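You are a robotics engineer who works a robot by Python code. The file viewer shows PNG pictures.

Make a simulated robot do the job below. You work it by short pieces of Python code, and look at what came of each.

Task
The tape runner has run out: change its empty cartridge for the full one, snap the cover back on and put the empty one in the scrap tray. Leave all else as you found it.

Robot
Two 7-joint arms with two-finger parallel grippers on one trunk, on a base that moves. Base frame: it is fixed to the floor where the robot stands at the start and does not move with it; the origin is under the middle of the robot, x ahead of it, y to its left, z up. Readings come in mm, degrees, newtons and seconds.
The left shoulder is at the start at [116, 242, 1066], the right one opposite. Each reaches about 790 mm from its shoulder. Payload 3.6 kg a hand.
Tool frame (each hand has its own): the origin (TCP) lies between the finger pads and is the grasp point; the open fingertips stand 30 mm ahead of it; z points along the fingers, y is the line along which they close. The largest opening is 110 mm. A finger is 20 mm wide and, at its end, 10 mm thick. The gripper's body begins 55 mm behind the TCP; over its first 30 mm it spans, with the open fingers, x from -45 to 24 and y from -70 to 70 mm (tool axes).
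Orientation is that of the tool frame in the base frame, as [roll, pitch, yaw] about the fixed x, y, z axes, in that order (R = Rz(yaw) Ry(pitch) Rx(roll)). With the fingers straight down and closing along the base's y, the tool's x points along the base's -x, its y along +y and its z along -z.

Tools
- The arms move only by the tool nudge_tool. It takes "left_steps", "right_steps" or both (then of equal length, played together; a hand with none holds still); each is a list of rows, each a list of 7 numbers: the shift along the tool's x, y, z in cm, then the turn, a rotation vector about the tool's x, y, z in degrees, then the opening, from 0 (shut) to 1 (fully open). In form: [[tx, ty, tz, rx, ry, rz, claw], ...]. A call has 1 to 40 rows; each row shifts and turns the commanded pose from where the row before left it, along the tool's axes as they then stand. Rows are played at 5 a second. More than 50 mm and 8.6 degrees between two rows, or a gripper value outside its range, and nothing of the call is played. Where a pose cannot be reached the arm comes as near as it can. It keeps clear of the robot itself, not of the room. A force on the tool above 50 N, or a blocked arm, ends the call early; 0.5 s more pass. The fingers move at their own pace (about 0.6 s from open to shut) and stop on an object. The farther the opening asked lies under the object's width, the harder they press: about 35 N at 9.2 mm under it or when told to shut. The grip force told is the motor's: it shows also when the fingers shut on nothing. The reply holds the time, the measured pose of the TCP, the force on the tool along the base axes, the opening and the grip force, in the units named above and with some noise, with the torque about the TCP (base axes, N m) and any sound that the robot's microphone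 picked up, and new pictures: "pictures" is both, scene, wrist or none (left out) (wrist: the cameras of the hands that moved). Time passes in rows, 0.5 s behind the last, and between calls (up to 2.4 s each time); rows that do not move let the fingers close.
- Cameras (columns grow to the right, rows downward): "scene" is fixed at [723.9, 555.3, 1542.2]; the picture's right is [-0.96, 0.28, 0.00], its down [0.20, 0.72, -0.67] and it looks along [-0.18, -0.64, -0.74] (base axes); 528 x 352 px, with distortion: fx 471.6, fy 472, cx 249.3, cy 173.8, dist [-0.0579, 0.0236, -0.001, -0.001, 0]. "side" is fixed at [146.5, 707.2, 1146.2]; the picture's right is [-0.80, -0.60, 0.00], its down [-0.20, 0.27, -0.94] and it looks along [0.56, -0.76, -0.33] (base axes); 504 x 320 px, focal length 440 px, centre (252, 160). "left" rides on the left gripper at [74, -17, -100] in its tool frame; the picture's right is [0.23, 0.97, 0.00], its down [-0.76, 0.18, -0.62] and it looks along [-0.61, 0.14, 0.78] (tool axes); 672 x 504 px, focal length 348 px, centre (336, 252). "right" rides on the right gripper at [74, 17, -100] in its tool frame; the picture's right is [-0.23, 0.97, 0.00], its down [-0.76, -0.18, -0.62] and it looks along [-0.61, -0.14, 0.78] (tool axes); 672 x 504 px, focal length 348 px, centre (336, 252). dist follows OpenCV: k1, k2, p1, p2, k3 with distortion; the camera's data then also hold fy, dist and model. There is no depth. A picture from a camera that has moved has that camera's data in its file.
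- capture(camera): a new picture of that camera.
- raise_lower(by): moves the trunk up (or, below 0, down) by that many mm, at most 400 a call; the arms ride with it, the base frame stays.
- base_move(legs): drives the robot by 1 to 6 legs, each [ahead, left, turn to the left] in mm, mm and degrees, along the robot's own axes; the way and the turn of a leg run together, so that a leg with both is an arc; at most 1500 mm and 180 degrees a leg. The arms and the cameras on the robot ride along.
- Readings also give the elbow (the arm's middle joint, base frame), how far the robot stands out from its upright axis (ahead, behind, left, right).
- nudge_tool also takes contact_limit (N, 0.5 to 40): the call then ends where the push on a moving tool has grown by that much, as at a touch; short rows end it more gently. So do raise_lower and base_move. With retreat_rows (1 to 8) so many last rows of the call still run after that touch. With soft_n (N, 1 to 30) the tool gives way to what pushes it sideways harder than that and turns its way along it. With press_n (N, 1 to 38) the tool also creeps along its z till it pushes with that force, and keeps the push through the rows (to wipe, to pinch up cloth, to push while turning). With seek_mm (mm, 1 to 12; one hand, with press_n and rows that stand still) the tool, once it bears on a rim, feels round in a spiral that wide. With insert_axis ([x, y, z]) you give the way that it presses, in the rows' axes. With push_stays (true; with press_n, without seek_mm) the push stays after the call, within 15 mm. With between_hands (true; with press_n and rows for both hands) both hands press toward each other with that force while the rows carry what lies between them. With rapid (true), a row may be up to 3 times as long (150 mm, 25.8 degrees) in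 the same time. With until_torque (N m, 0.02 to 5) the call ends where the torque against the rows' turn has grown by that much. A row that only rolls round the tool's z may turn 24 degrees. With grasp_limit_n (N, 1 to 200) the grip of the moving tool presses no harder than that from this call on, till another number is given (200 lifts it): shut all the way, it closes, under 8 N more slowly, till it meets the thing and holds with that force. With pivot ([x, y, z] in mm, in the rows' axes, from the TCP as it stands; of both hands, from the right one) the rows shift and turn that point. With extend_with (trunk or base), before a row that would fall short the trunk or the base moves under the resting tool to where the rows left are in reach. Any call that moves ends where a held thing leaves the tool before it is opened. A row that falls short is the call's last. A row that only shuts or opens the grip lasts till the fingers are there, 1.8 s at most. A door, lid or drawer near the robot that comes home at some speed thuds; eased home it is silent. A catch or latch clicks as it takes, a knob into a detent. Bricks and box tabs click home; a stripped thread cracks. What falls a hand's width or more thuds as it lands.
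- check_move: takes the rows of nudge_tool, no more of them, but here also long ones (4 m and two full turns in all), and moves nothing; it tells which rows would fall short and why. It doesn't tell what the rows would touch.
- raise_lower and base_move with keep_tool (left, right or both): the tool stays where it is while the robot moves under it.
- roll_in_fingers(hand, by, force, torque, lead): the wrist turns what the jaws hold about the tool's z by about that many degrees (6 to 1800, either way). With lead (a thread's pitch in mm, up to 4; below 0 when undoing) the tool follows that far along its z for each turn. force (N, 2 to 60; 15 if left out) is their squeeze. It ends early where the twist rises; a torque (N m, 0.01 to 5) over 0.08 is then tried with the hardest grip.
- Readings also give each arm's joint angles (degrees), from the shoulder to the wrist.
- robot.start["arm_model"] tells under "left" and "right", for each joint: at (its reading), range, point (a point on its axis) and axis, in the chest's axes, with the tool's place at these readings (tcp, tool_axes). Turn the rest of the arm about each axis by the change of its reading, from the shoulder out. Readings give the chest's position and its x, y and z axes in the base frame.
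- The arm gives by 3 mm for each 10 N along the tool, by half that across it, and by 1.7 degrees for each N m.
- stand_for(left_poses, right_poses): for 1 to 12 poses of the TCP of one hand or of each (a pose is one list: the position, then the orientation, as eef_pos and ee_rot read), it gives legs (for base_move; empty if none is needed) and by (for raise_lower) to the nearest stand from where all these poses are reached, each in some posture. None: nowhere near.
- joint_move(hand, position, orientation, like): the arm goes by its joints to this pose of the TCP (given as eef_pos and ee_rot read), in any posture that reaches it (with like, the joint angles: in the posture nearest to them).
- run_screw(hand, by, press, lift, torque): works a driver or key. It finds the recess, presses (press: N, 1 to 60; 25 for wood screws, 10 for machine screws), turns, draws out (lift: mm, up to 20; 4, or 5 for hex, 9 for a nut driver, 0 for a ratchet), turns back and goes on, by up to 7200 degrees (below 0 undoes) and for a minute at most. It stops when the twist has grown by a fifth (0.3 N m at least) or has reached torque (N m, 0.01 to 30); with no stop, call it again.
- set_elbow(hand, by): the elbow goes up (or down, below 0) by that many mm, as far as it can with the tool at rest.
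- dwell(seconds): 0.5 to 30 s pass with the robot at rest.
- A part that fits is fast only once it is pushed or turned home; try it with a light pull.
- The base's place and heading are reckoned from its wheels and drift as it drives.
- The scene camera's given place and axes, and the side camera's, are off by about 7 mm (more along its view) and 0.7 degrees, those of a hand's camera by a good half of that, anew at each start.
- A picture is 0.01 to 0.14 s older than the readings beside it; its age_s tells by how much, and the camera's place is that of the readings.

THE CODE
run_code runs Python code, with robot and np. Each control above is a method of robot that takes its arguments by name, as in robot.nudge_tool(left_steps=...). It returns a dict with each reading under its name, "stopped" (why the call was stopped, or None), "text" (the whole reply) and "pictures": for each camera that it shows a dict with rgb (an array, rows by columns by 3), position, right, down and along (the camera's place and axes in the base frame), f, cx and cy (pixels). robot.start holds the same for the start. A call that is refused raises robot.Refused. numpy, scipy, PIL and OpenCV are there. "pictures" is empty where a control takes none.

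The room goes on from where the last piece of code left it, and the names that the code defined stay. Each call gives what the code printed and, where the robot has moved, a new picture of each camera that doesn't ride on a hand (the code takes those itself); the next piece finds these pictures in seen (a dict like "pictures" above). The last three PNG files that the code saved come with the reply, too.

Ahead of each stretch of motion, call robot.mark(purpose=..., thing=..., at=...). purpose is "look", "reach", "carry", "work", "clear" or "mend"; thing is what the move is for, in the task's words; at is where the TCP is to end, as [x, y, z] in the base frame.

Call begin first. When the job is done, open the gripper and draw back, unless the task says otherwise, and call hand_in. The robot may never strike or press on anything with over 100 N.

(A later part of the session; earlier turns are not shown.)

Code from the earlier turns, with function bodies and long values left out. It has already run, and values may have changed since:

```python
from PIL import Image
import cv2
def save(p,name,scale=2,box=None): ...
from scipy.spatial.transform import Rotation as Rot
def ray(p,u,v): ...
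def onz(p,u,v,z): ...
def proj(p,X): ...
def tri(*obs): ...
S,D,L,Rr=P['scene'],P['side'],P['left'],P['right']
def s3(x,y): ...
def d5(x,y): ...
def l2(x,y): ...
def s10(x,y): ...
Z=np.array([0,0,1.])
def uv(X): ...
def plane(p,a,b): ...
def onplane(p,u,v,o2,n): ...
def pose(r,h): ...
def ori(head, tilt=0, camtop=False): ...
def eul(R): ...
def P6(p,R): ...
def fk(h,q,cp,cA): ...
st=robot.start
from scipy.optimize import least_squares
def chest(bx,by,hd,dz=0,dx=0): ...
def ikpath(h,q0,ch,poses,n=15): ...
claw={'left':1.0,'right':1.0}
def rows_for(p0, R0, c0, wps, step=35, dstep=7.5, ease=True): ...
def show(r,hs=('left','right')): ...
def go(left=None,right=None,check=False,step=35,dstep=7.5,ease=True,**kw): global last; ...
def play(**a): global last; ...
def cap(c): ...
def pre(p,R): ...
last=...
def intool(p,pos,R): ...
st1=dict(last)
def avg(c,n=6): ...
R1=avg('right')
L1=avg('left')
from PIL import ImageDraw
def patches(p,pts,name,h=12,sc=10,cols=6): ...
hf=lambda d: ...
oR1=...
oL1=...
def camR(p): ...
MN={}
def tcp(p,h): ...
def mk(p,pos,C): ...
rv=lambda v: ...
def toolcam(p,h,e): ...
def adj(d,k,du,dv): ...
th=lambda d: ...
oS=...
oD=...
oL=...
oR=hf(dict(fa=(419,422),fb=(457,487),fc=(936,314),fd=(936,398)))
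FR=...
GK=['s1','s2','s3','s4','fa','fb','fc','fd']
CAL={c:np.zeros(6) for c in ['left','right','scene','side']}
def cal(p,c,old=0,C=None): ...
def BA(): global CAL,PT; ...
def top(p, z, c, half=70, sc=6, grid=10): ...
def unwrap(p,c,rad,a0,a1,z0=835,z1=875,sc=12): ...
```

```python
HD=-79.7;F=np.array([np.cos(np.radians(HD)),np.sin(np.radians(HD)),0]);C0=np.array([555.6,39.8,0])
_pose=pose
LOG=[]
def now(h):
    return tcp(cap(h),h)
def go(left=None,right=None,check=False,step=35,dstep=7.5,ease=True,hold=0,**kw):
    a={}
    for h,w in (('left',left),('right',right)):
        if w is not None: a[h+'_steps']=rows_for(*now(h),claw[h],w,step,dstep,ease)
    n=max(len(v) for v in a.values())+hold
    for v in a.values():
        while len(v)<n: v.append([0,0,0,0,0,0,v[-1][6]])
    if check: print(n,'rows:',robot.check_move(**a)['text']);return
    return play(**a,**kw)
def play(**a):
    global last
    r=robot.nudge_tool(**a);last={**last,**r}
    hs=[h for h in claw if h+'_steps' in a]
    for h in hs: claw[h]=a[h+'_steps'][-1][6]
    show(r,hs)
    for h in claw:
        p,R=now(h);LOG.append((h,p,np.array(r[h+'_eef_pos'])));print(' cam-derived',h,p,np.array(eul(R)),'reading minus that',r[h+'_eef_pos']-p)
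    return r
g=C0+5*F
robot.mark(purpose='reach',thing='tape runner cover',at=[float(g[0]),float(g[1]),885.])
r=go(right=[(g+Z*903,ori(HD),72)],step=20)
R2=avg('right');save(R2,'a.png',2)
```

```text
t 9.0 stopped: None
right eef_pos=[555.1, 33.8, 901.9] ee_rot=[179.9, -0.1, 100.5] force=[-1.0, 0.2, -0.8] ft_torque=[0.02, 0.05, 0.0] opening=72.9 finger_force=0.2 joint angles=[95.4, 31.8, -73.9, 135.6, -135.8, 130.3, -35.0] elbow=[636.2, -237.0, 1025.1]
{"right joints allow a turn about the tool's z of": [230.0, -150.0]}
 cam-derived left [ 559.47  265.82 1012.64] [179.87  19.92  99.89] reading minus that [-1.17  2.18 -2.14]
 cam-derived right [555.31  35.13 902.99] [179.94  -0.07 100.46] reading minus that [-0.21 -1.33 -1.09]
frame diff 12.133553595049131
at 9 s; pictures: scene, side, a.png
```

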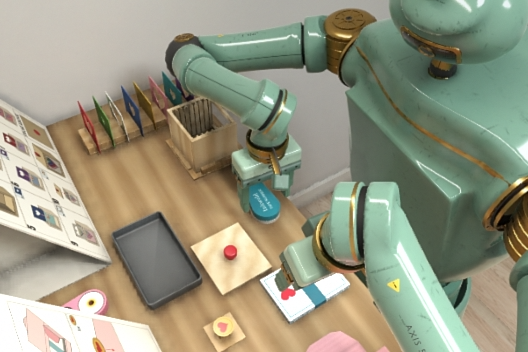

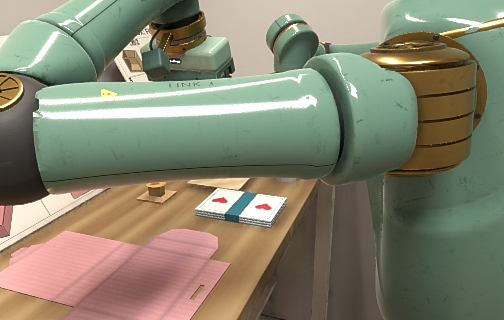

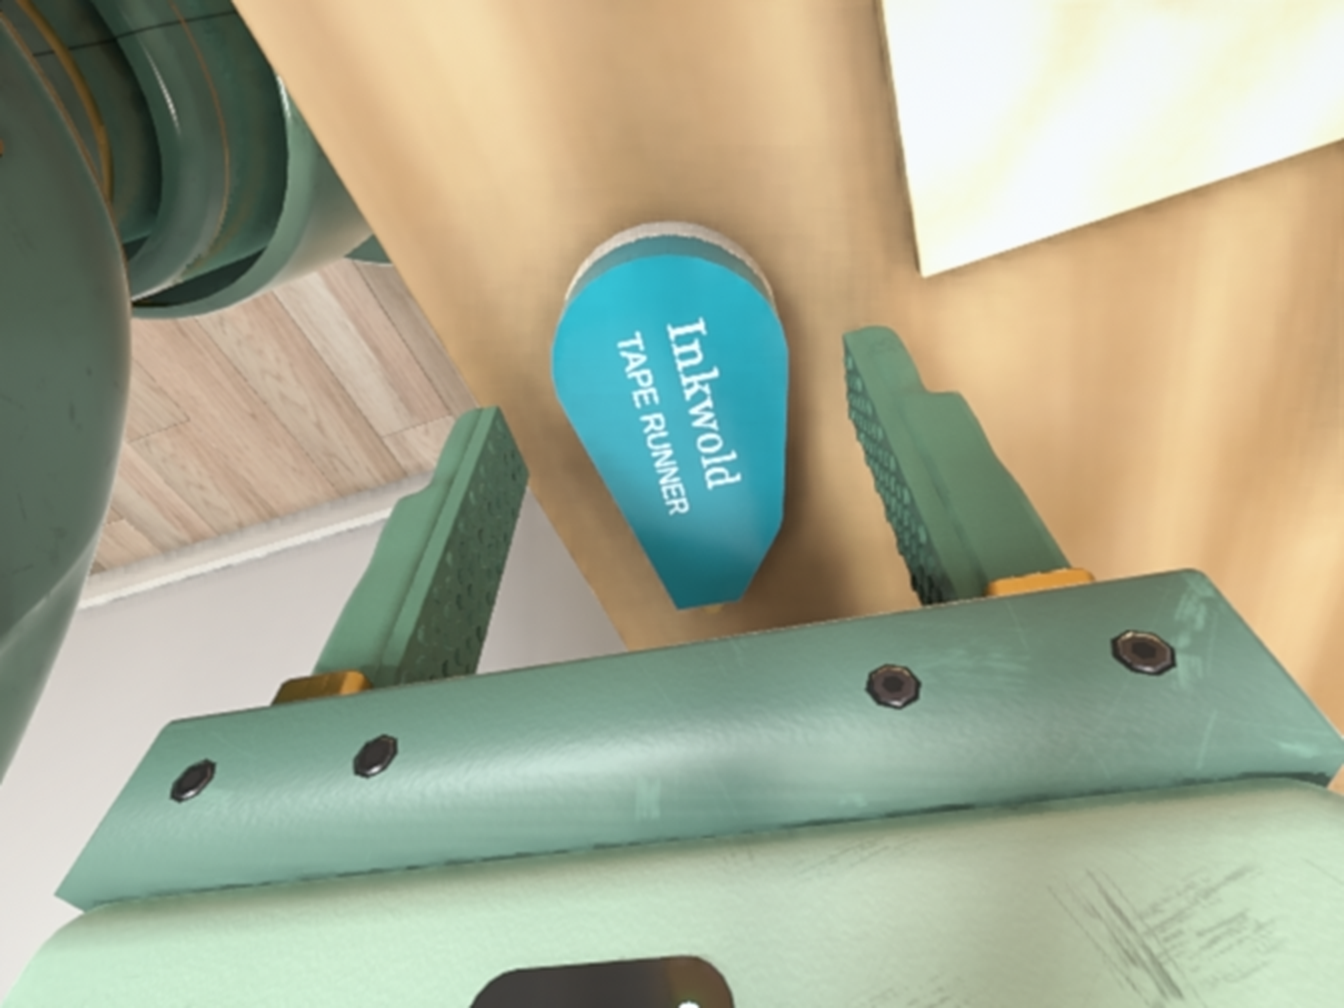

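```python
L2=avg('left');print(L1['position'],L2['position'])
oR2=hf(dict(n1=(678,610),n2=(742,599),sh=(782,526),lid1=(923,277),fa=(497,406),fb=(531,473),fc=(842,334)))
patches(R2,oR2,'a.png')
FR.append((R2,'right',oR2,0,72.9));BA()
def overlay(p,polys,name,box,sc):
    im=Image.fromarray(p['rgb']).crop(box);im=im.resize((im.width*sc,im.height*sc),Image.BICUBIC);d=ImageDraw.Draw(im)
    for X in polys:
        q=(proj(p,np.array(X,float))-box[:2])*sc;d.line([tuple(x) for x in q],fill=(255,0,255))
    im.save(name)
def fingers(h,op):
    t,R=now(h);return [[t+R@np.array(x) for x in [(10,s*op/2,10),(10,s*op/2,30),(10,s*(op/2+10),30),(10,s*op/2,30),(-10,s*op/2,30),(-10,s*op/2,10)]] for s in(-1,1)]
def circ(c,r,z,a0=0,a1=360): return [(c[0]+r*np.cos(a),c[1]+r*np.sin(a),z) for a in np.radians(np.linspace(a0,a1,50))]
overlay(cal(L2,'left'),fingers('right',72.9)+[circ(C0,26.3,865.5)],'b.png',(210,180,340,300),8)
top(cal(R2,'right'),865.5,(550,30),70,7).save('c.png')
```

```text
frame diff 3.0731823979591835
[ 524.1  365.2 1081.5] [ 524.4  364.9 1081.4]
scene c1:0.3,-0.6 c2:0.1,0.1 c3:-0.2,1.5 c4:-0.3,-0.5 lid1:0.3,-0.3 lid2:0.1,-0.2 lid3:-0.4,0.3 lid4:0.1,-0.3 sb1:0.1,-1.2 sb2:0.4,0.3 boxb:-0.4,0.2 b2:-0.1,0.1 n1:-0.1,0.2 n2:-0.2,0.2 sh:0.1,0.3 reel:0.0,-0.1
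side c1:0.2,-0.1 c2:-0.3,-0.6 c3:0.2,0.0 c4:0.2,0.0 lid1:-0.2,0.5 lid3:-0.7,0.0 lid4:0.6,-0.1 sb1:-0.1,0.3 sb2:0.4,0.3 sb3:-0.8,-0.1 reel:-0.2,0.0 b2:0.5,-0.4
left c1:0.1,-0.0 c2:-0.3,-0.2 c3:0.3,0.0 c4:0.1,0.3 lid1:-0.1,-0.1 lid3:0.5,-0.4 sb1:-0.3,1.2 sb2:-0.1,0.2 fa:-1.8,0.3 fc:-1.2,0.6 fd:-1.5,1.4
right fa:1.3,-0.4 fb:0.3,0.7 fc:0.7,-0.1 fd:0.3,-0.8
left n1:0.2,-0.4 n2:0.2,-0.3 sh:-0.1,0.0 lid1:-0.1,-0.1 lid4:0.4,-0.2 lid3:-0.4,0.9 lid2:0.1,-0.1 c1:0.3,-0.0 c2:0.1,-0.2 c3:-0.1,0.2 c4:-0.1,-0.3 sb1:-0.1,-0.5 sb2:0.1,0.1 sb3:-0.2,-0.0 boxb:0.3,0.1 reel:-0.0,-0.0 b2:0.1,-0.2 s1:0.0,-0.5 s2:0.3,-0.8 s3:0.7,0.1 s4:1.1,0.6 fa:-0.2,0.5 fc:-1.6,0.9 fd:-1.4,0.5
right n1:-0.9,-0.4 n2:-0.6,-0.4 sh:-1.4,1.2 lid1:-1.1,0.0 lid4:-0.0,-0.0 boxb:-0.4,0.1 s1:-0.2,0.9 s2:-0.4,0.0 s3:-0.8,-0.2 s4:-1.3,-0.1 fa:1.0,-0.8 fb:0.3,0.3 fc:0.6,-0.5 fd:0.5,-1.8
right n1:0.3,0.9 n2:0.2,0.9 sh:0.9,-0.3 lid1:1.5,0.0 fa:1.9,-0.6 fb:0.3,0.6 fc:0.3,-0.2
{'left': array([ 0.15, -1.42, -3.55,  0.23,  0.35,  0.53]), 'right': array([ 2.27, -0.38,  0.1 ,  0.1 , -0.26, -0.11]), 'scene': array([ 0.56, -1.23, 21.29,  0.17, -0.44,  0.59]), 'side': array([ 2.54, -2.81,  4.86,  0.09,  0.13, -0.24]), 'drift': array([ 1.93, -0.59, -0.01])} [ 43.76  24.03 -63.48   9.5 ]
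{'c1': array([490.48, 145.22, 854.58]), 'c2': array([465.37, 228.56, 854.96]), 'c3': array([582.1 , 263.43, 853.99]), 'c4': array([608.02, 179.98, 852.98]), 'lid1': array([612.53,  52.57, 849.05]), 'lid2': array([578.97, 158.48, 849.38]), 'lid3': array([673.53, 187.2 , 848.95]), 'lid4': array([707.11,  81.7 , 849.32]), 'sb1': array([669.07, 217.87, 844.4 ]), 'sb2': array([655.45, 264.85, 843.78]), 'boxb': array([ 555.84, -113.4 ,  843.49]), 'b2': array([801.24, 206.23, 844.07]), 'n1': array([553.07, -40.36, 862.51]), 'n2': array([571.92, -37.39, 861.74]), 'sh': array([582.46,  -8.77, 861.71]), 'reel': array([885.37, 148.6 , 854.81]), 'sb3': array([702.51, 279.06, 844.05])}
sd [0.41 0.22 0.46 0.08 0.13 0.11 0.41 0.29 0.45 0.1  0.16 0.14 4.86 3.54 5.03 0.33 0.34 0.17 2.78 3.66 3.9  0.33 0.25 0.22 0.69 1.81 0.16 0.31 0.19 0.37 0.17
 0.46 0.91 1.3 ]
at 9 s; pictures: a.png, b.png, c.png
```

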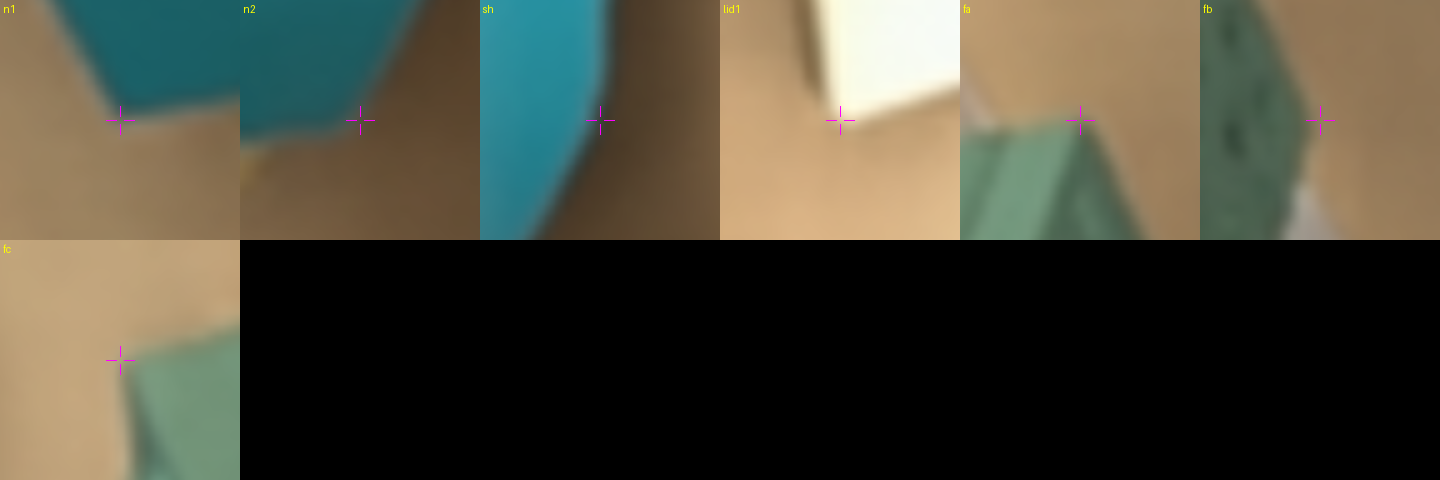

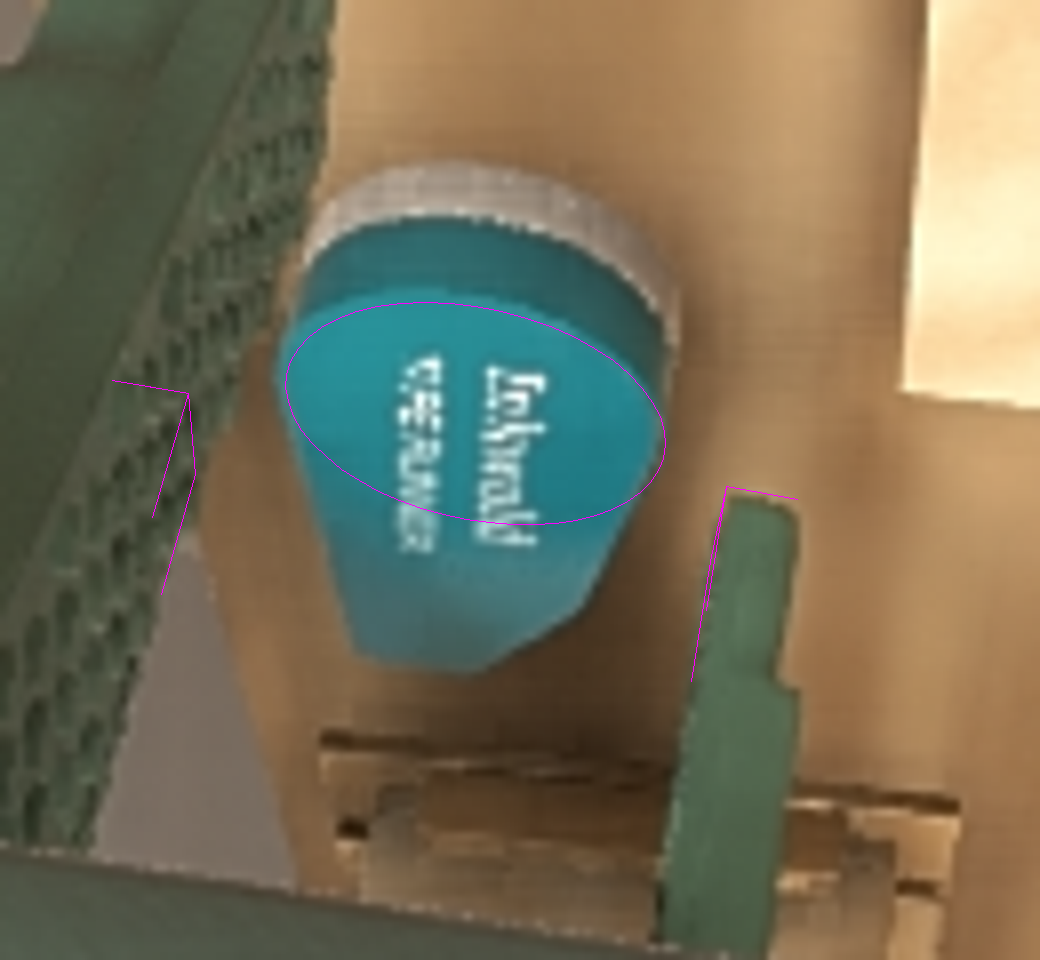

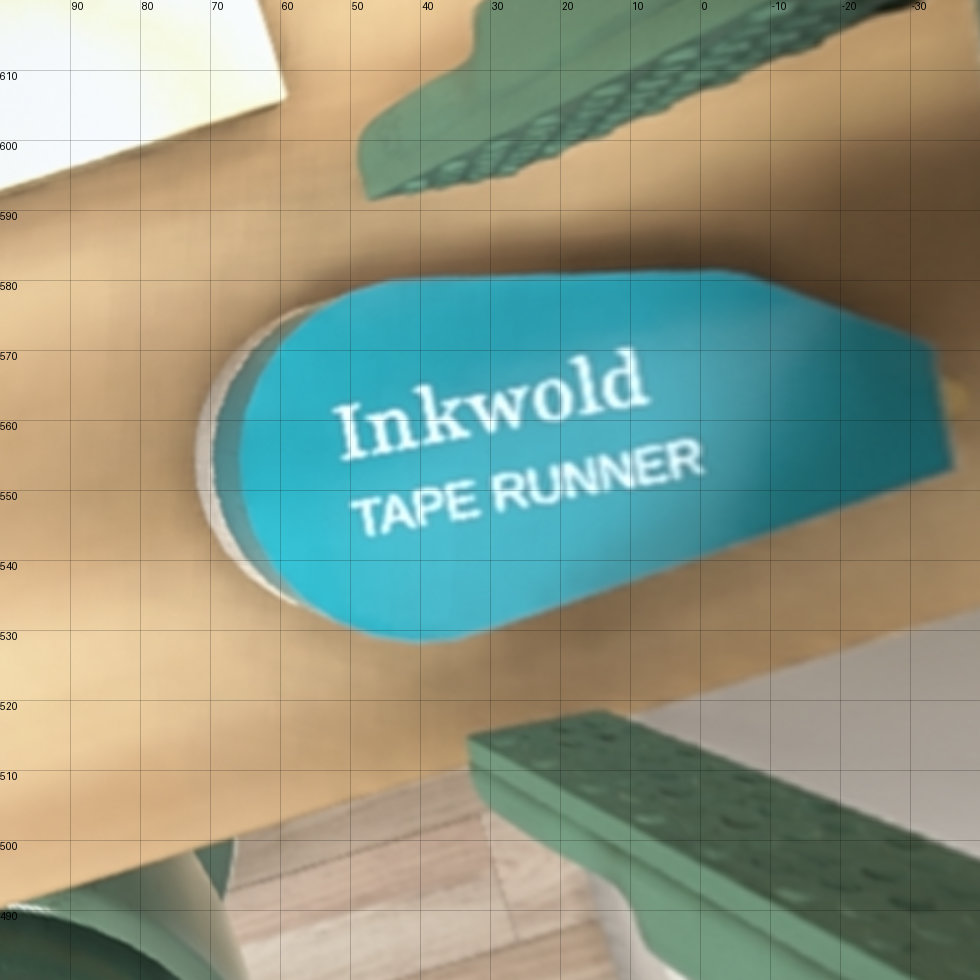

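```python
adj(oR2,'n2',-1,.5);adj(oR2,'sh',0,-1);adj(oR2,'lid1',-.3,.7);adj(oR2,'fa',.4,0)
for o in (oS,oL1,oR1,oR2): o.pop('sh',None)
oL1['rf']=(210+729/8,180+497/8)
LEVEL=[['c1','c2','c3','c4'],['lid1','lid2','lid3','lid4'],['sb1','sb2','sb3'],['n1','n2']]
# rim points of the cover's round end (top edge)
RIM={4:[(210+x/8,180+y/8) for x,y in [(275,370),(300,322),(350,298),(430,289),(520,302),(600,338),(650,385),(664,430)]],
     2:[(x/8,50+y/8) for x,y in [(150,283),(300,328),(440,420),(540,530),(592,660),(580,770),(520,822),(440,840)]],
     5:[(280+x/6,90+y/6) for x,y in [(174,430),(205,310),(300,218),(430,185),(560,222),(640,305),(664,370)]],
     3:[(480+x/8,220+y/8) for x,y in [(1080,302),(1160,281),(1240,278),(1320,295),(1374,380),(1345,460)]]}
def BA(pr=True):
    global CAL,PT,DF
    cnt={}
    for f in FR:
        for k in f[2]:
            if k not in GK: cnt.setdefault(k,[]).append((cal(f[0],f[1],f[3]),*f[2][k]))
    ks=[k for k in cnt if len(cnt[k])>1];nf=len(FR)
    x0=np.r_[np.zeros(27),[43.8,24,-63.3,9.5,555,39,26.5],np.zeros(3*nf),np.concatenate([tri(*cnt[k])[0] for k in ks])]
    def un(x): return dict(left=x[:6],right=x[6:12],scene=x[12:18],side=x[18:24],drift=x[24:27]),x[27:34],x[34:34+3*nf].reshape(-1,3),dict(zip(ks,x[34+3*nf:].reshape(-1,3)))
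    def f(x,pr=False):
        C,g,df,X=un(x);res=[x[:12]/np.tile([2.5]*3+[.35]*3,2),x[12:24]/np.tile([8]*3+[.7]*3,2),x[24:27]/[4,4,.4],[(g[3]-9.5)/1],df.ravel()/.7]
        for G in LEVEL:
            z=np.array([X[k][2] for k in G if k in X]);res.append((z-z.mean())/.15)
        for i,(p,c,o,old,op) in enumerate(FR):
            cam=cal(p,c,old,C);cam['position']=cam['position']+df[i];e={}
            G=dict(s1=[24.5,-g[0],g[2]],s2=[24.5,-g[1],g[2]],s3=[24.5,g[1],g[2]],s4=[24.5,g[0],g[2]],fa=[g[3],-op/2,30],fb=[-g[3],-op/2,30],fc=[g[3],op/2,30],fd=[-g[3],op/2,30])
            for k,px in o.items():
                if k in GK: e[k]=proj(toolcam(p,c,C[c]),G[k])[0]-px;res.append(e[k]/1.0)
                elif k in X: e[k]=proj(cam,X[k])[0]-px;res.append(e[k]/.5)
                elif k=='rf':
                    t,R=tcp(R2,'right');e[k]=proj(cam,t+df[6]+R@[g[3],72.9/2,30])[0]-px;res.append(e[k]/.5)
            if i in RIM:
                er=np.array([np.linalg.norm(onz(cam,*px,X['n1'][2])[:2]-g[4:6])-g[6] for px in RIM[i]]);res.append(er/.5)
                if pr: print('  rim',er)
            if pr: print(c,df[i],' '.join(f'{k}:{v[0]:.1f},{v[1]:.1f}' for k,v in e.items()))
        return np.concatenate(res)
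    so=least_squares(f,x0,loss='soft_l1',max_nfev=25);f(so.x,pr);CAL,g,DF,PT=un(so.x)
    print(CAL,g);print(PT)
BA()
```

```text
scene [-0.    0.01  0.12] c1:0.5,-0.4 c2:0.4,0.3 c3:-0.1,1.7 c4:-0.2,-0.5 lid1:0.1,-0.3 lid2:0.1,-0.1 lid3:-0.4,0.3 lid4:-0.1,-0.2 sb1:-0.0,-1.1 sb2:0.5,0.4 boxb:-0.3,0.3 b2:-0.1,0.0 n1:-0.4,0.1 n2:-0.2,0.1 reel:-1.3,-0.3
side [ 0.01 -0.04  0.04] c1:0.3,0.1 c2:-0.2,-0.3 c3:0.2,0.2 c4:0.1,-0.2 lid1:-0.3,0.3 lid3:-0.7,-0.2 lid4:0.6,-0.1 sb1:-0.1,0.3 sb2:0.5,0.1 sb3:-0.6,-0.1 reel:-0.2,0.2 b2:0.6,-0.4
  rim [-0.07 -0.57 -0.51 -0.06 -0.14  0.18 -0.04 -0.03]
left [-0.12 -0.11 -0.44] c1:-0.2,0.2 c2:-1.0,0.1 c3:0.1,-0.1 c4:0.2,0.5 lid1:-0.3,0.2 lid3:0.7,-0.7 sb1:-0.2,0.6 sb2:-0.0,-0.1 fa:-1.8,0.1 fc:-0.6,0.2 fd:-1.1,1.0
  rim [-0.09  0.16 -0.05  0.11 -0.13  0.01]
right [0.14 0.06 0.23] fa:0.7,-0.2 fb:-0.3,0.8 fc:0.5,0.1 fd:0.0,-0.6
  rim [ 0.55  0.32 -0.02 -0.11  0.28  0.3   0.22 -0.02]
left [ 0.09  0.18 -1.65] n1:0.3,-0.5 n2:0.0,-0.2 lid1:-0.1,-0.1 lid4:0.2,-0.6 lid3:-0.4,1.0 lid2:0.1,-0.0 c1:0.2,-0.4 c2:-0.0,-0.3 c3:-0.0,0.2 c4:-0.3,-0.1 sb1:-0.1,-0.5 sb2:0.3,0.3 sb3:-0.2,-0.0 boxb:0.2,0.1 reel:0.1,0.1 b2:0.1,-0.2 s1:0.0,-0.1 s2:0.3,-0.5 s3:0.5,-0.1 s4:0.9,0.3 fa:-0.1,0.3 fc:-1.1,0.5 fd:-1.0,0.1 rf:-0.1,-0.1
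  rim [-0.01  0.03  0.03  0.02 -0.06 -0.16 -0.19]
right [-0.75 -0.12  0.05] n1:-0.1,-0.1 n2:-0.1,-0.0 lid1:-0.1,0.1 lid4:0.0,0.0 boxb:-0.3,0.1 s1:-0.0,1.1 s2:0.1,0.1 s3:-0.1,-0.3 s4:-0.7,-0.3 fa:0.4,-0.6 fb:-0.2,0.5 fc:0.3,-0.3 fd:0.2,-1.6
right [0.29 0.1  1.49] n1:-0.1,0.2 n2:0.0,0.1 lid1:0.0,-0.2 fa:0.9,-0.4 fb:-0.2,0.7 fc:0.1,-0.0
{'left': array([ 0.87, -1.55, -2.89,  0.17, -0.05,  0.59]), 'right': array([ 2.87, -0.47,  0.68,  0.03, -0.55, -0.17]), 'scene': array([ 0.13,  3.97, 11.91, -0.49, -0.4 ,  0.61]), 'side': array([ 2.15, -2.55,  2.23,  0.05, -0.08, -0.31]), 'drift': array([ 0.71, -1.38,  0.03])} [ 44.1   24.2  -62.88   9.52 554.81  37.64  26.84]
{'c1': array([490.6 , 144.3 , 853.12]), 'c2': array([465.59, 227.57, 853.11]), 'c3': array([582.32, 262.85, 853.13]), 'c4': array([607.9 , 179.68, 853.09]), 'lid1': array([612.67,  51.9 , 849.18]), 'lid2': array([579.12, 158.09, 849.18]), 'lid3': array([673.26, 186.84, 849.18]), 'lid4': array([706.75,  81.17, 849.2 ]), 'sb1': array([668.92, 217.29, 844.09]), 'sb2': array([655.05, 264.46, 844.08]), 'boxb': array([ 555.74, -113.56,  844.73]), 'b2': array([799.8 , 206.12, 844.89]), 'n1': array([553.35, -41.63, 862.48]), 'n2': array([571.89, -38.04, 862.49]), 'reel': array([885.64, 147.53, 854.87]), 'sb3': array([701.81, 278.49, 844.09])}
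at 9 s; pictures: none, as the robot has not moved
```

```python
C0=np.array([554.7,37.6,0]);g=C0+5*F
r=go(right=[(g+Z*882.5,ori(HD),64)],step=12)
r=play(right_steps=[[0,0,0,0,0,0,0]],grasp_limit_n=30)
R3=avg('right');L3=avg('left');save(R3,'a.png',2);save(L3,'b.png',8,(210,180,340,300));GRIP=now('right')
```

```text
t 10.2 stopped: None
right eef_pos=[556.1, 31.9, 882.7] ee_rot=[-180.0, -0.1, 100.5] force=[0.2, 0.2, 0.7] ft_torque=[-0.01, 0.03, -0.02] opening=64.7 finger_force=0.2 joint angles=[93.1, 33.0, -76.2, 136.0, -138.1, 127.9, -34.7] elbow=[631.2, -240.2, 1011.7]
{"right joints allow a turn about the tool's z of": [220.0, -150.0]}
 cam-derived left [ 559.46  265.82 1012.64] [179.87  19.92  99.89] reading minus that [-1.16  2.18 -2.14]
 cam-derived right [557.91  31.76 880.86] [179.9   -0.08 100.5 ] reading minus that [-1.81  0.14  1.84]
t 10.9 stopped: None
right eef_pos=[556.1, 31.6, 882.5] ee_rot=[-179.9, -0.1, 100.2] force=[-0.9, -0.5, -0.4] ft_torque=[0.02, 0.02, 0.02] opening=52.9 finger_force=27.1 joint angles=[93.1, 33.0, -76.2, 136.0, -138.1, 128.0, -34.4] elbow=[629.8, -240.9, 1013.4]
{'left_mean force': [-0.07, 0.07, 0.03], 'right_mean force': [-0.06, 0.03, 0.09], "right joints allow a turn about the tool's z of": [220.0, -150.0]}
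 cam-derived left [ 559.45  265.82 1012.63] [179.88  19.92  99.89] reading minus that [-1.05  2.18 -2.13]
 cam-derived right [556.5   31.92 881.85] [-179.91   -0.14  100.14] reading minus that [-0.4  -0.32  0.65]
frame diff 7.7034104150919624
frame diff 4.717130023305619
at 11 s; pictures: scene, side, a.png, b.png
```

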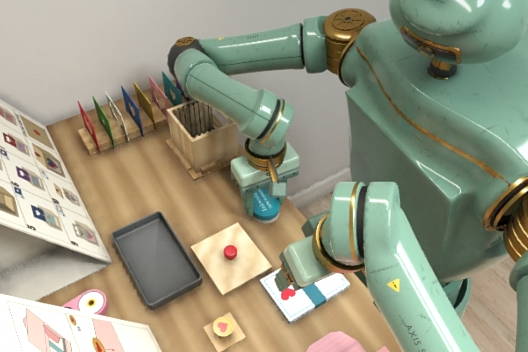

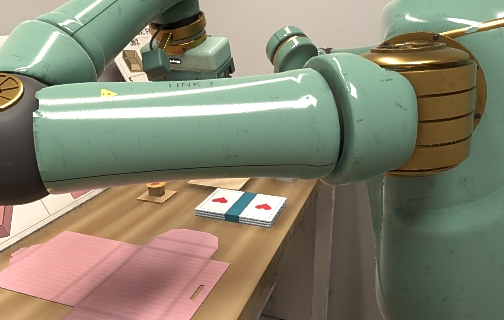

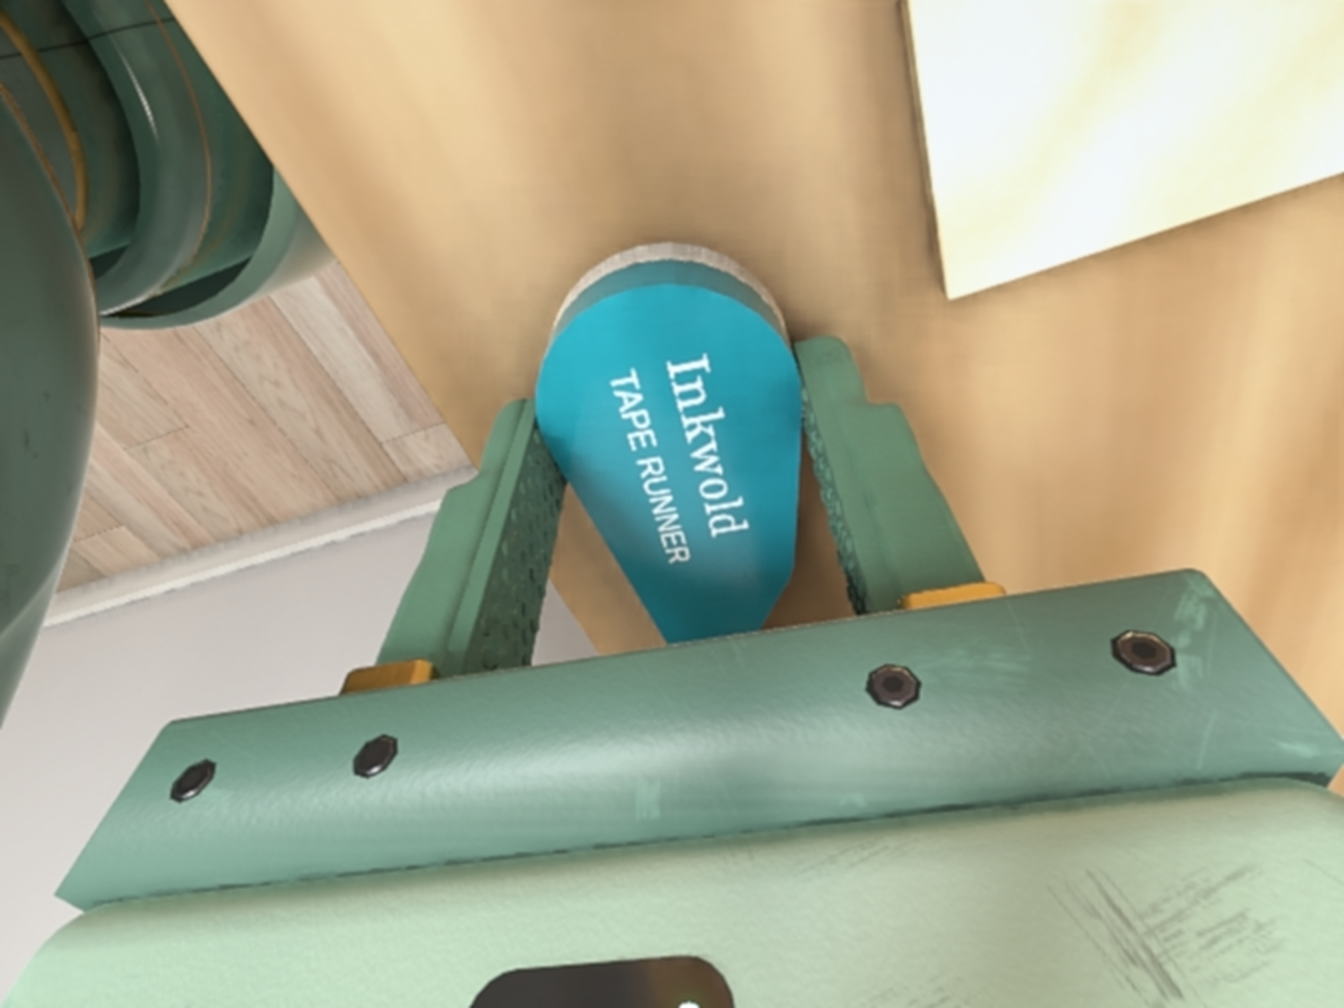

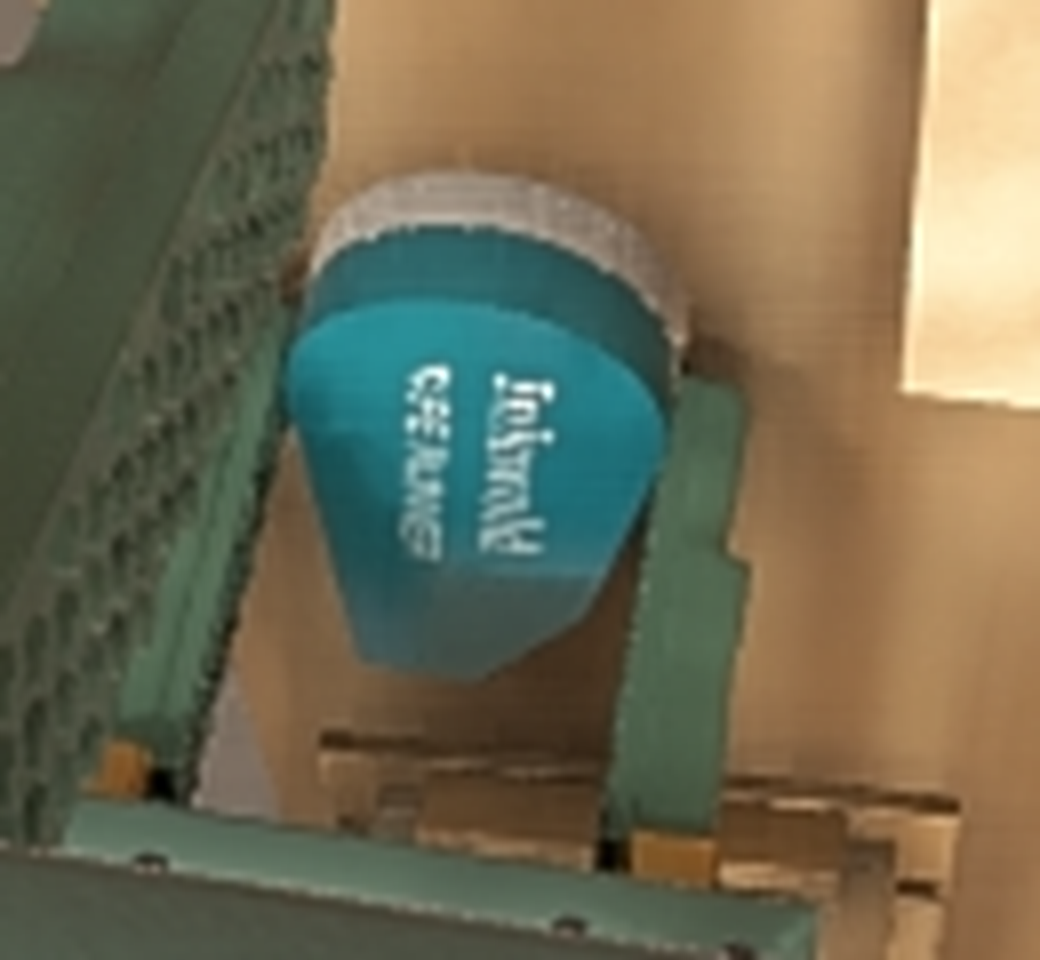

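```python
robot.mark(purpose='work',thing='tape runner cover',at=[556,32,900])
GRIPR=dict(last)
r=play(right_steps=[[0,0,-.3,0,0,0,0]]*6+[[0,0,0,0,0,0,0]]*2)
R4=avg('right');L4=avg('left');save(R4,'a.png',2);save(L4,'b.png',8,(210,180,340,300));print(r['text'])
```

```text
t 12.6 stopped: None
right eef_pos=[556.8, 30.1, 898.9] ee_rot=[-179.9, -0.1, 100.2] force=[0.7, -0.6, -1.0] ft_torque=[0.04, 0.0, 0.01] opening=52.9 finger_force=27.1 joint angles=[94.5, 32.5, -73.5, 135.9, -136.6, 130.8, -35.5] elbow=[633.6, -237.4, 1017.5]
{'left_mean force': [0.21, 0.53, 0.11], 'right_mean force': [-0.13, -0.1, -0.06], "right joints allow a turn about the tool's z of": [230.0, -150.0]}
 cam-derived left [ 559.55  265.82 1012.53] [179.88  19.92  99.89] reading minus that [-1.15  2.18 -2.03]
 cam-derived right [555.15  31.57 899.  ] [-179.71   -0.14  100.05] reading minus that [ 1.65 -1.47 -0.1 ]
frame diff 4.782940838372386
frame diff 2.1211301650289744
t: 12.6
left_eef_pos: [558.4, 268.0, 1010.5]
left_ee_rot: [180.0, 19.9, 99.9]
left_force: [0.6, 0.6, 0.3]
left_mean force: [0.21, 0.53, 0.11]
left_ft_torque: [-0.02, -0.02, -0.03]
left_opening: 78.9
left_finger_force: 0.0
left_joint angles: [100.6, 45.0, -57.3, 127.8, 146.5, -116.9, 34.9]
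left_elbow: [453.9, 574.1, 1061.7]
right_eef_pos: [556.8, 30.1, 898.9]
right_ee_rot: [-179.9, -0.1, 100.2]
right_force: [0.7, -0.6, -1.0]
right_mean force: [-0.13, -0.1, -0.06]
right_ft_torque: [0.04, 0.0, 0.01]
right_opening: 52.9
right_finger_force: 27.1
right_joint angles: [94.5, 32.5, -73.5, 135.9, -136.6, 130.8, -35.5]
right_elbow: [633.6, -237.4, 1017.5]
right joints allow a turn about the tool's z of: [230.0, -150.0]
trunk travel left (down, up): [-184.0, 579.0]
robot x, y, heading: [184.7, 72.2, 9.8]
stands out: [464.0, 316.0, 519.0, 453.0]
chest position: [278.0, 90.9, 1071.7]
chest axes: [[0.9483, 0.166, -0.2704], [-0.1724, 0.985, 0.0], [0.2663, 0.0466, 0.9628]]
at 13 s; pictures: scene, side, a.png, b.png
```

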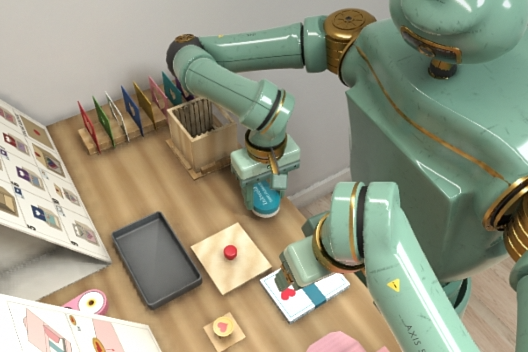

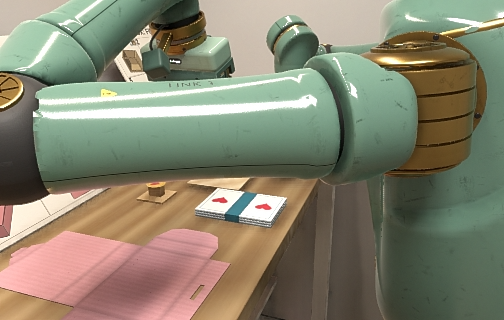

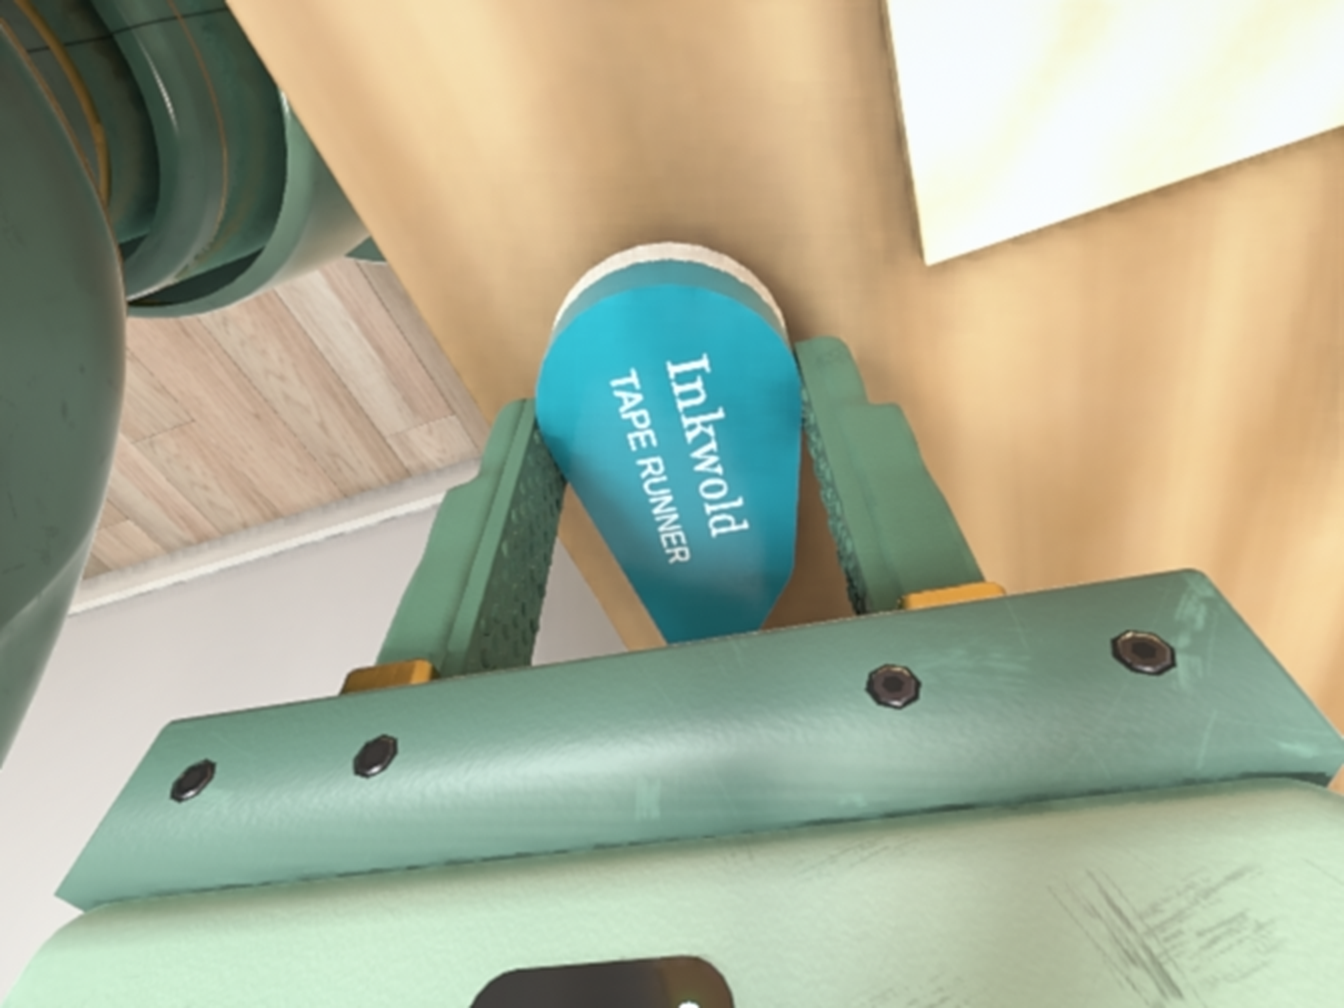

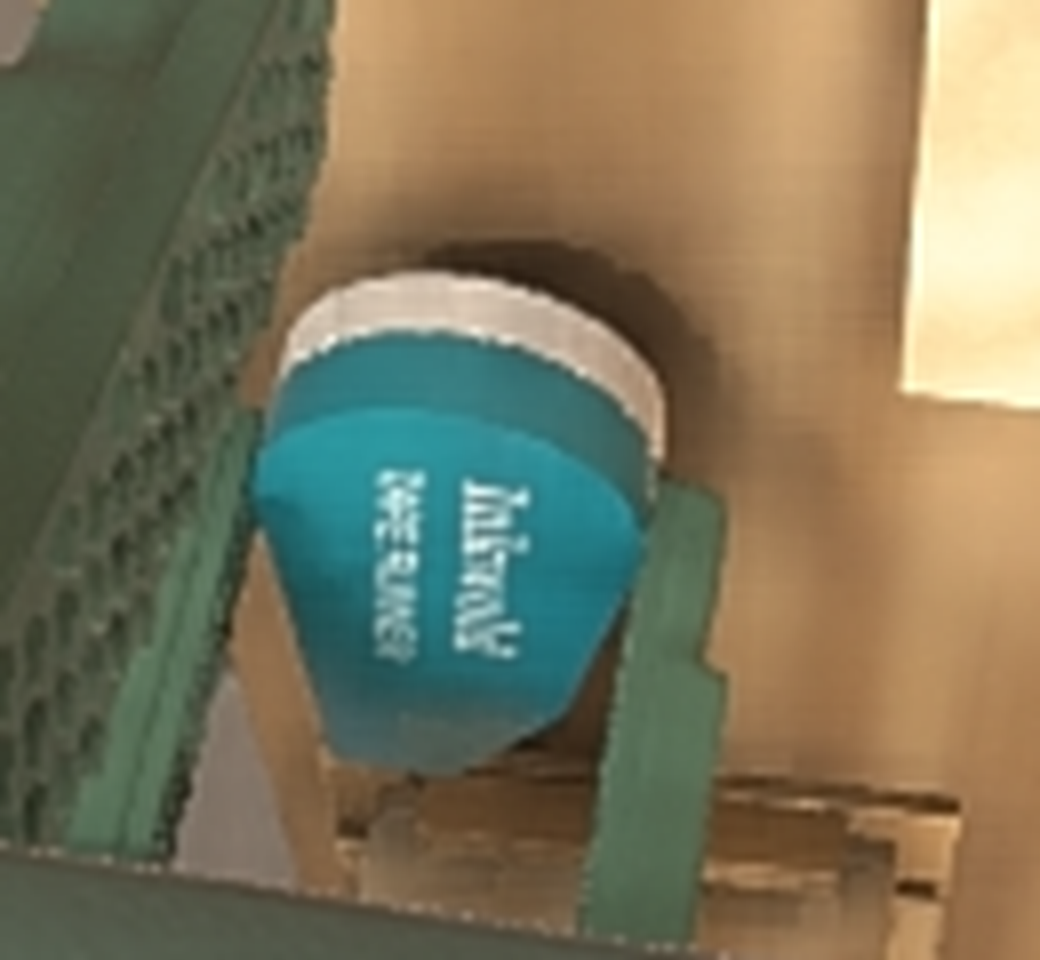

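```python
T4=toolcam(R4,'right',CAL['right'])
save(R4,'a.png',8,(240,105,440,255))
from scipy.ndimage import map_coordinates,gaussian_filter1d
def prof(p,X,ch=None):
    q=proj(p,X)-.5;return np.stack([map_coordinates(p['rgb'][...,k].astype(float),[q[:,1],q[:,0]],order=1) for k in range(3)],1)
# radial edge search in the picture round the round end
c=np.array([335,200.]);E=[[],[],[]]
img=R4['rgb'].astype(float)
for an in np.radians(np.arange(-150,-25,10)):
    rr=np.arange(45,95,.25);q=c+rr[:,None]*[np.cos(an),np.sin(an)]
    v=np.stack([map_coordinates(img[...,k],[q[:,1]-.5,q[:,0]-.5],order=1) for k in range(3)],1)
    d=gaussian_filter1d(v,3,axis=0,order=1)
    i2=np.argmax(d[:,0]+d[:,1]);i1=np.argmax((d[:,0]-d[:,2])[:i2-12]);i3=i2+8+np.argmin(d[i2+8:,2])
    for e,i in zip(E,(i1,i2,i3)): e.append(q[i])
def fitc(P2):
    P2=np.array(P2)[:,:2];s=least_squares(lambda x:np.linalg.norm(P2-x[:2],axis=1)-x[2],np.r_[P2.mean(0),20],loss='soft_l1',f_scale=.2);return s.x,np.abs(s.fun).max()
E[0]+=[np.array(x)/2 for x in [(536,405),(801,385)]]
for z in [18,20,22]:
    print(z,[fitc([onz(T4,*q,z+dz) for q in e]) for e,dz in zip(E,(0,12.3,22))])
```

```text
18 [(array([ 6.51,  0.2 , 25.89]), np.float64(1.2471045465767183)), (array([ 7.94,  0.53, 24.52]), np.float64(0.6735665571135527)), (array([ 5.95,  0.16, 26.32]), np.float64(0.14071687048957315))]
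20 [(array([ 5.31, -0.09, 26.33]), np.float64(1.2690390163306091)), (array([ 6.87,  0.28, 24.9 ]), np.float64(0.6874447005136481)), (array([ 4.93, -0.08, 26.69]), np.float64(0.14274884656994757))]
22 [(array([ 4.11, -0.37, 26.77]), np.float64(1.2909732715993556)), (array([ 5.8 ,  0.03, 25.29]), np.float64(0.7014071850878878)), (array([ 3.92, -0.32, 27.07]), np.float64(0.14478104278775206))]
at 13 s; pictures: a.png
```

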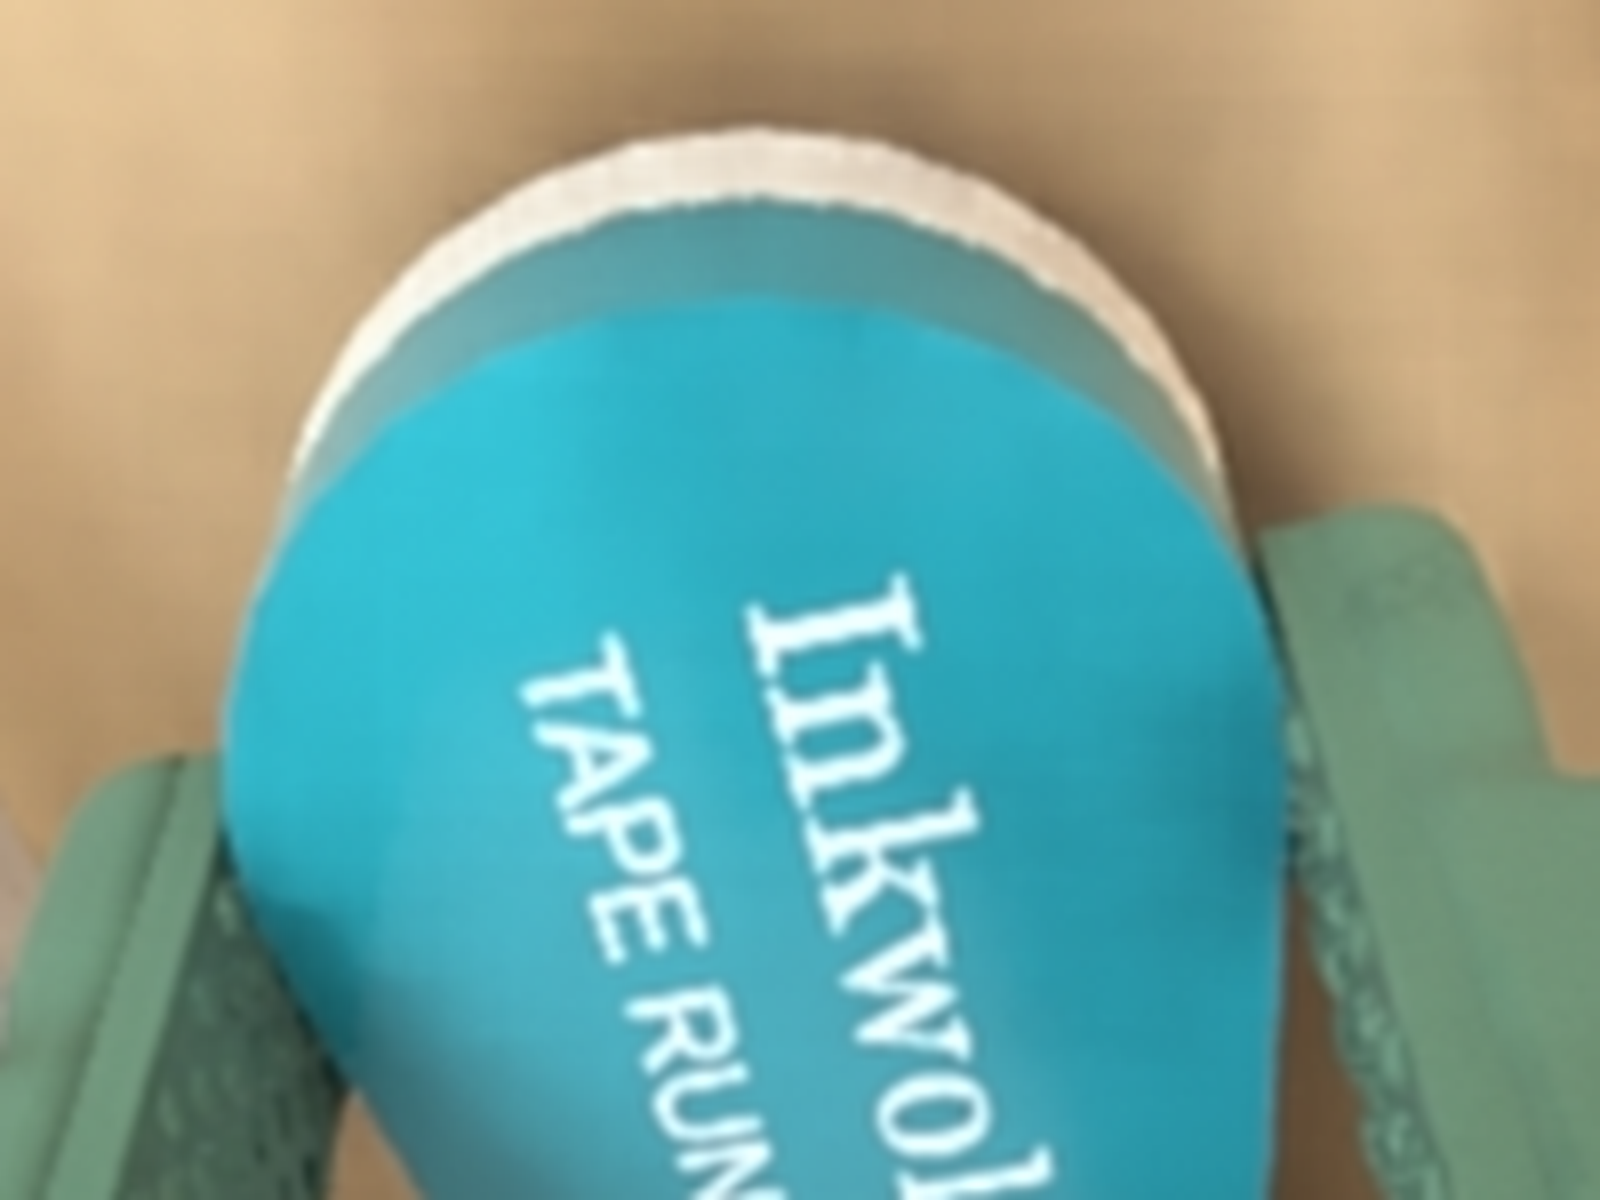

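```python
Lc=cal(L,'left',1)
for px,z in [((1195,612),842),((1344,340),842),((1240,690),842),((1300,610),880),((1320,830),950),((1320,830),1000)]: print(px,onz(Lc,px[0]/2,px[1]/2,z))
def now(h):
    a,Ra=tcp(cap(h),h);b,Rb=pose(last,h)
    return (a+b)/2,Rot.from_matrix([Ra,Rb]).mean().as_matrix()
def fv(h): return np.array([np.cos(np.radians(h)),np.sin(np.radians(h)),0])
HS=-55;FS=fv(HS);CS=np.array([620,130,960.])
RL=ori(HS,97,True);pL=CS-1.5*Z-RL@[10,0,23];pR=CS+5*FS+32.5*Z
ch=(np.array(last['chest position']),last['chest axes'])
def lpath(sg):
    p0=now('left')[0];p1=pL-50*FS-6*Z
    w=[(p0+(p1-p0)*s,ori(-80+25*s,20+77*s)@rv([0,0,sg*180*s]),74) for s in np.linspace(0,1,9)[1:]]
    return w+[(pL-6*Z-10*FS,RL,74)]
for sg in (1,-1):
    print(sg)
    for o in ikpath('left',last['left_joint angles'],ch,[w[:2] for w in lpath(sg)],3): print(o)
rw=[([562,40,945],ori(-76)),(pR,ori(HS))]
for sg in (1,-1): go(lpath(sg)+[(pL,RL,54)],rw,check=True)
```

```text
(1195, 612) [658.03 632.72 842.  ]
(1344, 340) [484.83 576.72 842.  ]
(1240, 690) [719.58 715.63 842.  ]
(1300, 610) [613.07 637.13 880.  ]
(1320, 830) [706.72 676.54 950.  ]
(1320, 830) [ 629.38  562.65 1000.  ]
1
(array([  87.,   44.,  -45.,  131.,  139., -114.,   13.]), 0.0, array([ 596.,  416., 1009.]), 303)
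(array([  72.,   41.,  -33.,  134.,  132., -112.,  -10.]), 0.0, array([581., 408., 951.]), 287)
(array([  58.,   35.,  -21.,  138.,  124., -111.,  -34.]), 0.1, array([556., 387., 891.]), 271)
(array([  45.,   25.,  -12.,  141.,  116., -112.,  -60.]), 0.1, array([519., 350., 832.]), 256)
(array([  33.,   13.,   -5.,  143.,  110., -113.,  -91.]), 0.1, array([468., 296., 785.]), 246)
(array([  23.,   -0.,   -0.,  144.,  104., -112., -126.]), 0.1, array([408., 233., 761.]), 243)
(array([  14.,  -14.,    3.,  143.,  101., -110., -164.]), 0.1, array([350., 168., 762.]), 248)
(array([  19.,  -23.,   12.,  144.,  114., -128., -172.]), 63.7, array([373., 122., 779.]), 242)
(array([  21.,  -23.,    2.,  143.,   99., -121., -172.]), 78.2, array([379., 117., 783.]), 246)
-1
(array([  95.,   49.,  -55.,  131.,  137., -103.,   50.]), 0.0, array([ 588.,  434., 1042.]), 303)
(array([ 89.,  53., -54., 134., 127., -88.,  67.]), 0.0, array([ 569.,  453., 1024.]), 287)
(array([ 82.,  57., -53., 138., 117., -73.,  84.]), 0.0, array([ 549.,  469., 1006.]), 271)
(array([ 73.,  60., -52., 141., 105., -58., 102.]), 0.1, array([529., 481., 989.]), 257)
(array([ 63.,  61., -51., 143.,  91., -43., 123.]), 0.1, array([511., 487., 966.]), 246)
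(array([ 50.,  59., -46., 144.,  76., -33., 144.]), 0.1, array([490., 482., 929.]), 243)
(array([ 35.,  51., -39., 143.,  67., -26., 159.]), 0.1, array([458., 463., 876.]), 249)
(array([ 24.,  44., -37., 140.,  67., -17., 165.]), 0.0, array([424., 438., 836.]), 263)
(array([ 27.,  33., -39., 135.,  62., -25., 169.]), 0.0, array([435., 387., 804.]), 283)
29 rows: every row is in reach
32 rows: every row is in reach
at 13 s; pictures: scene, side
```

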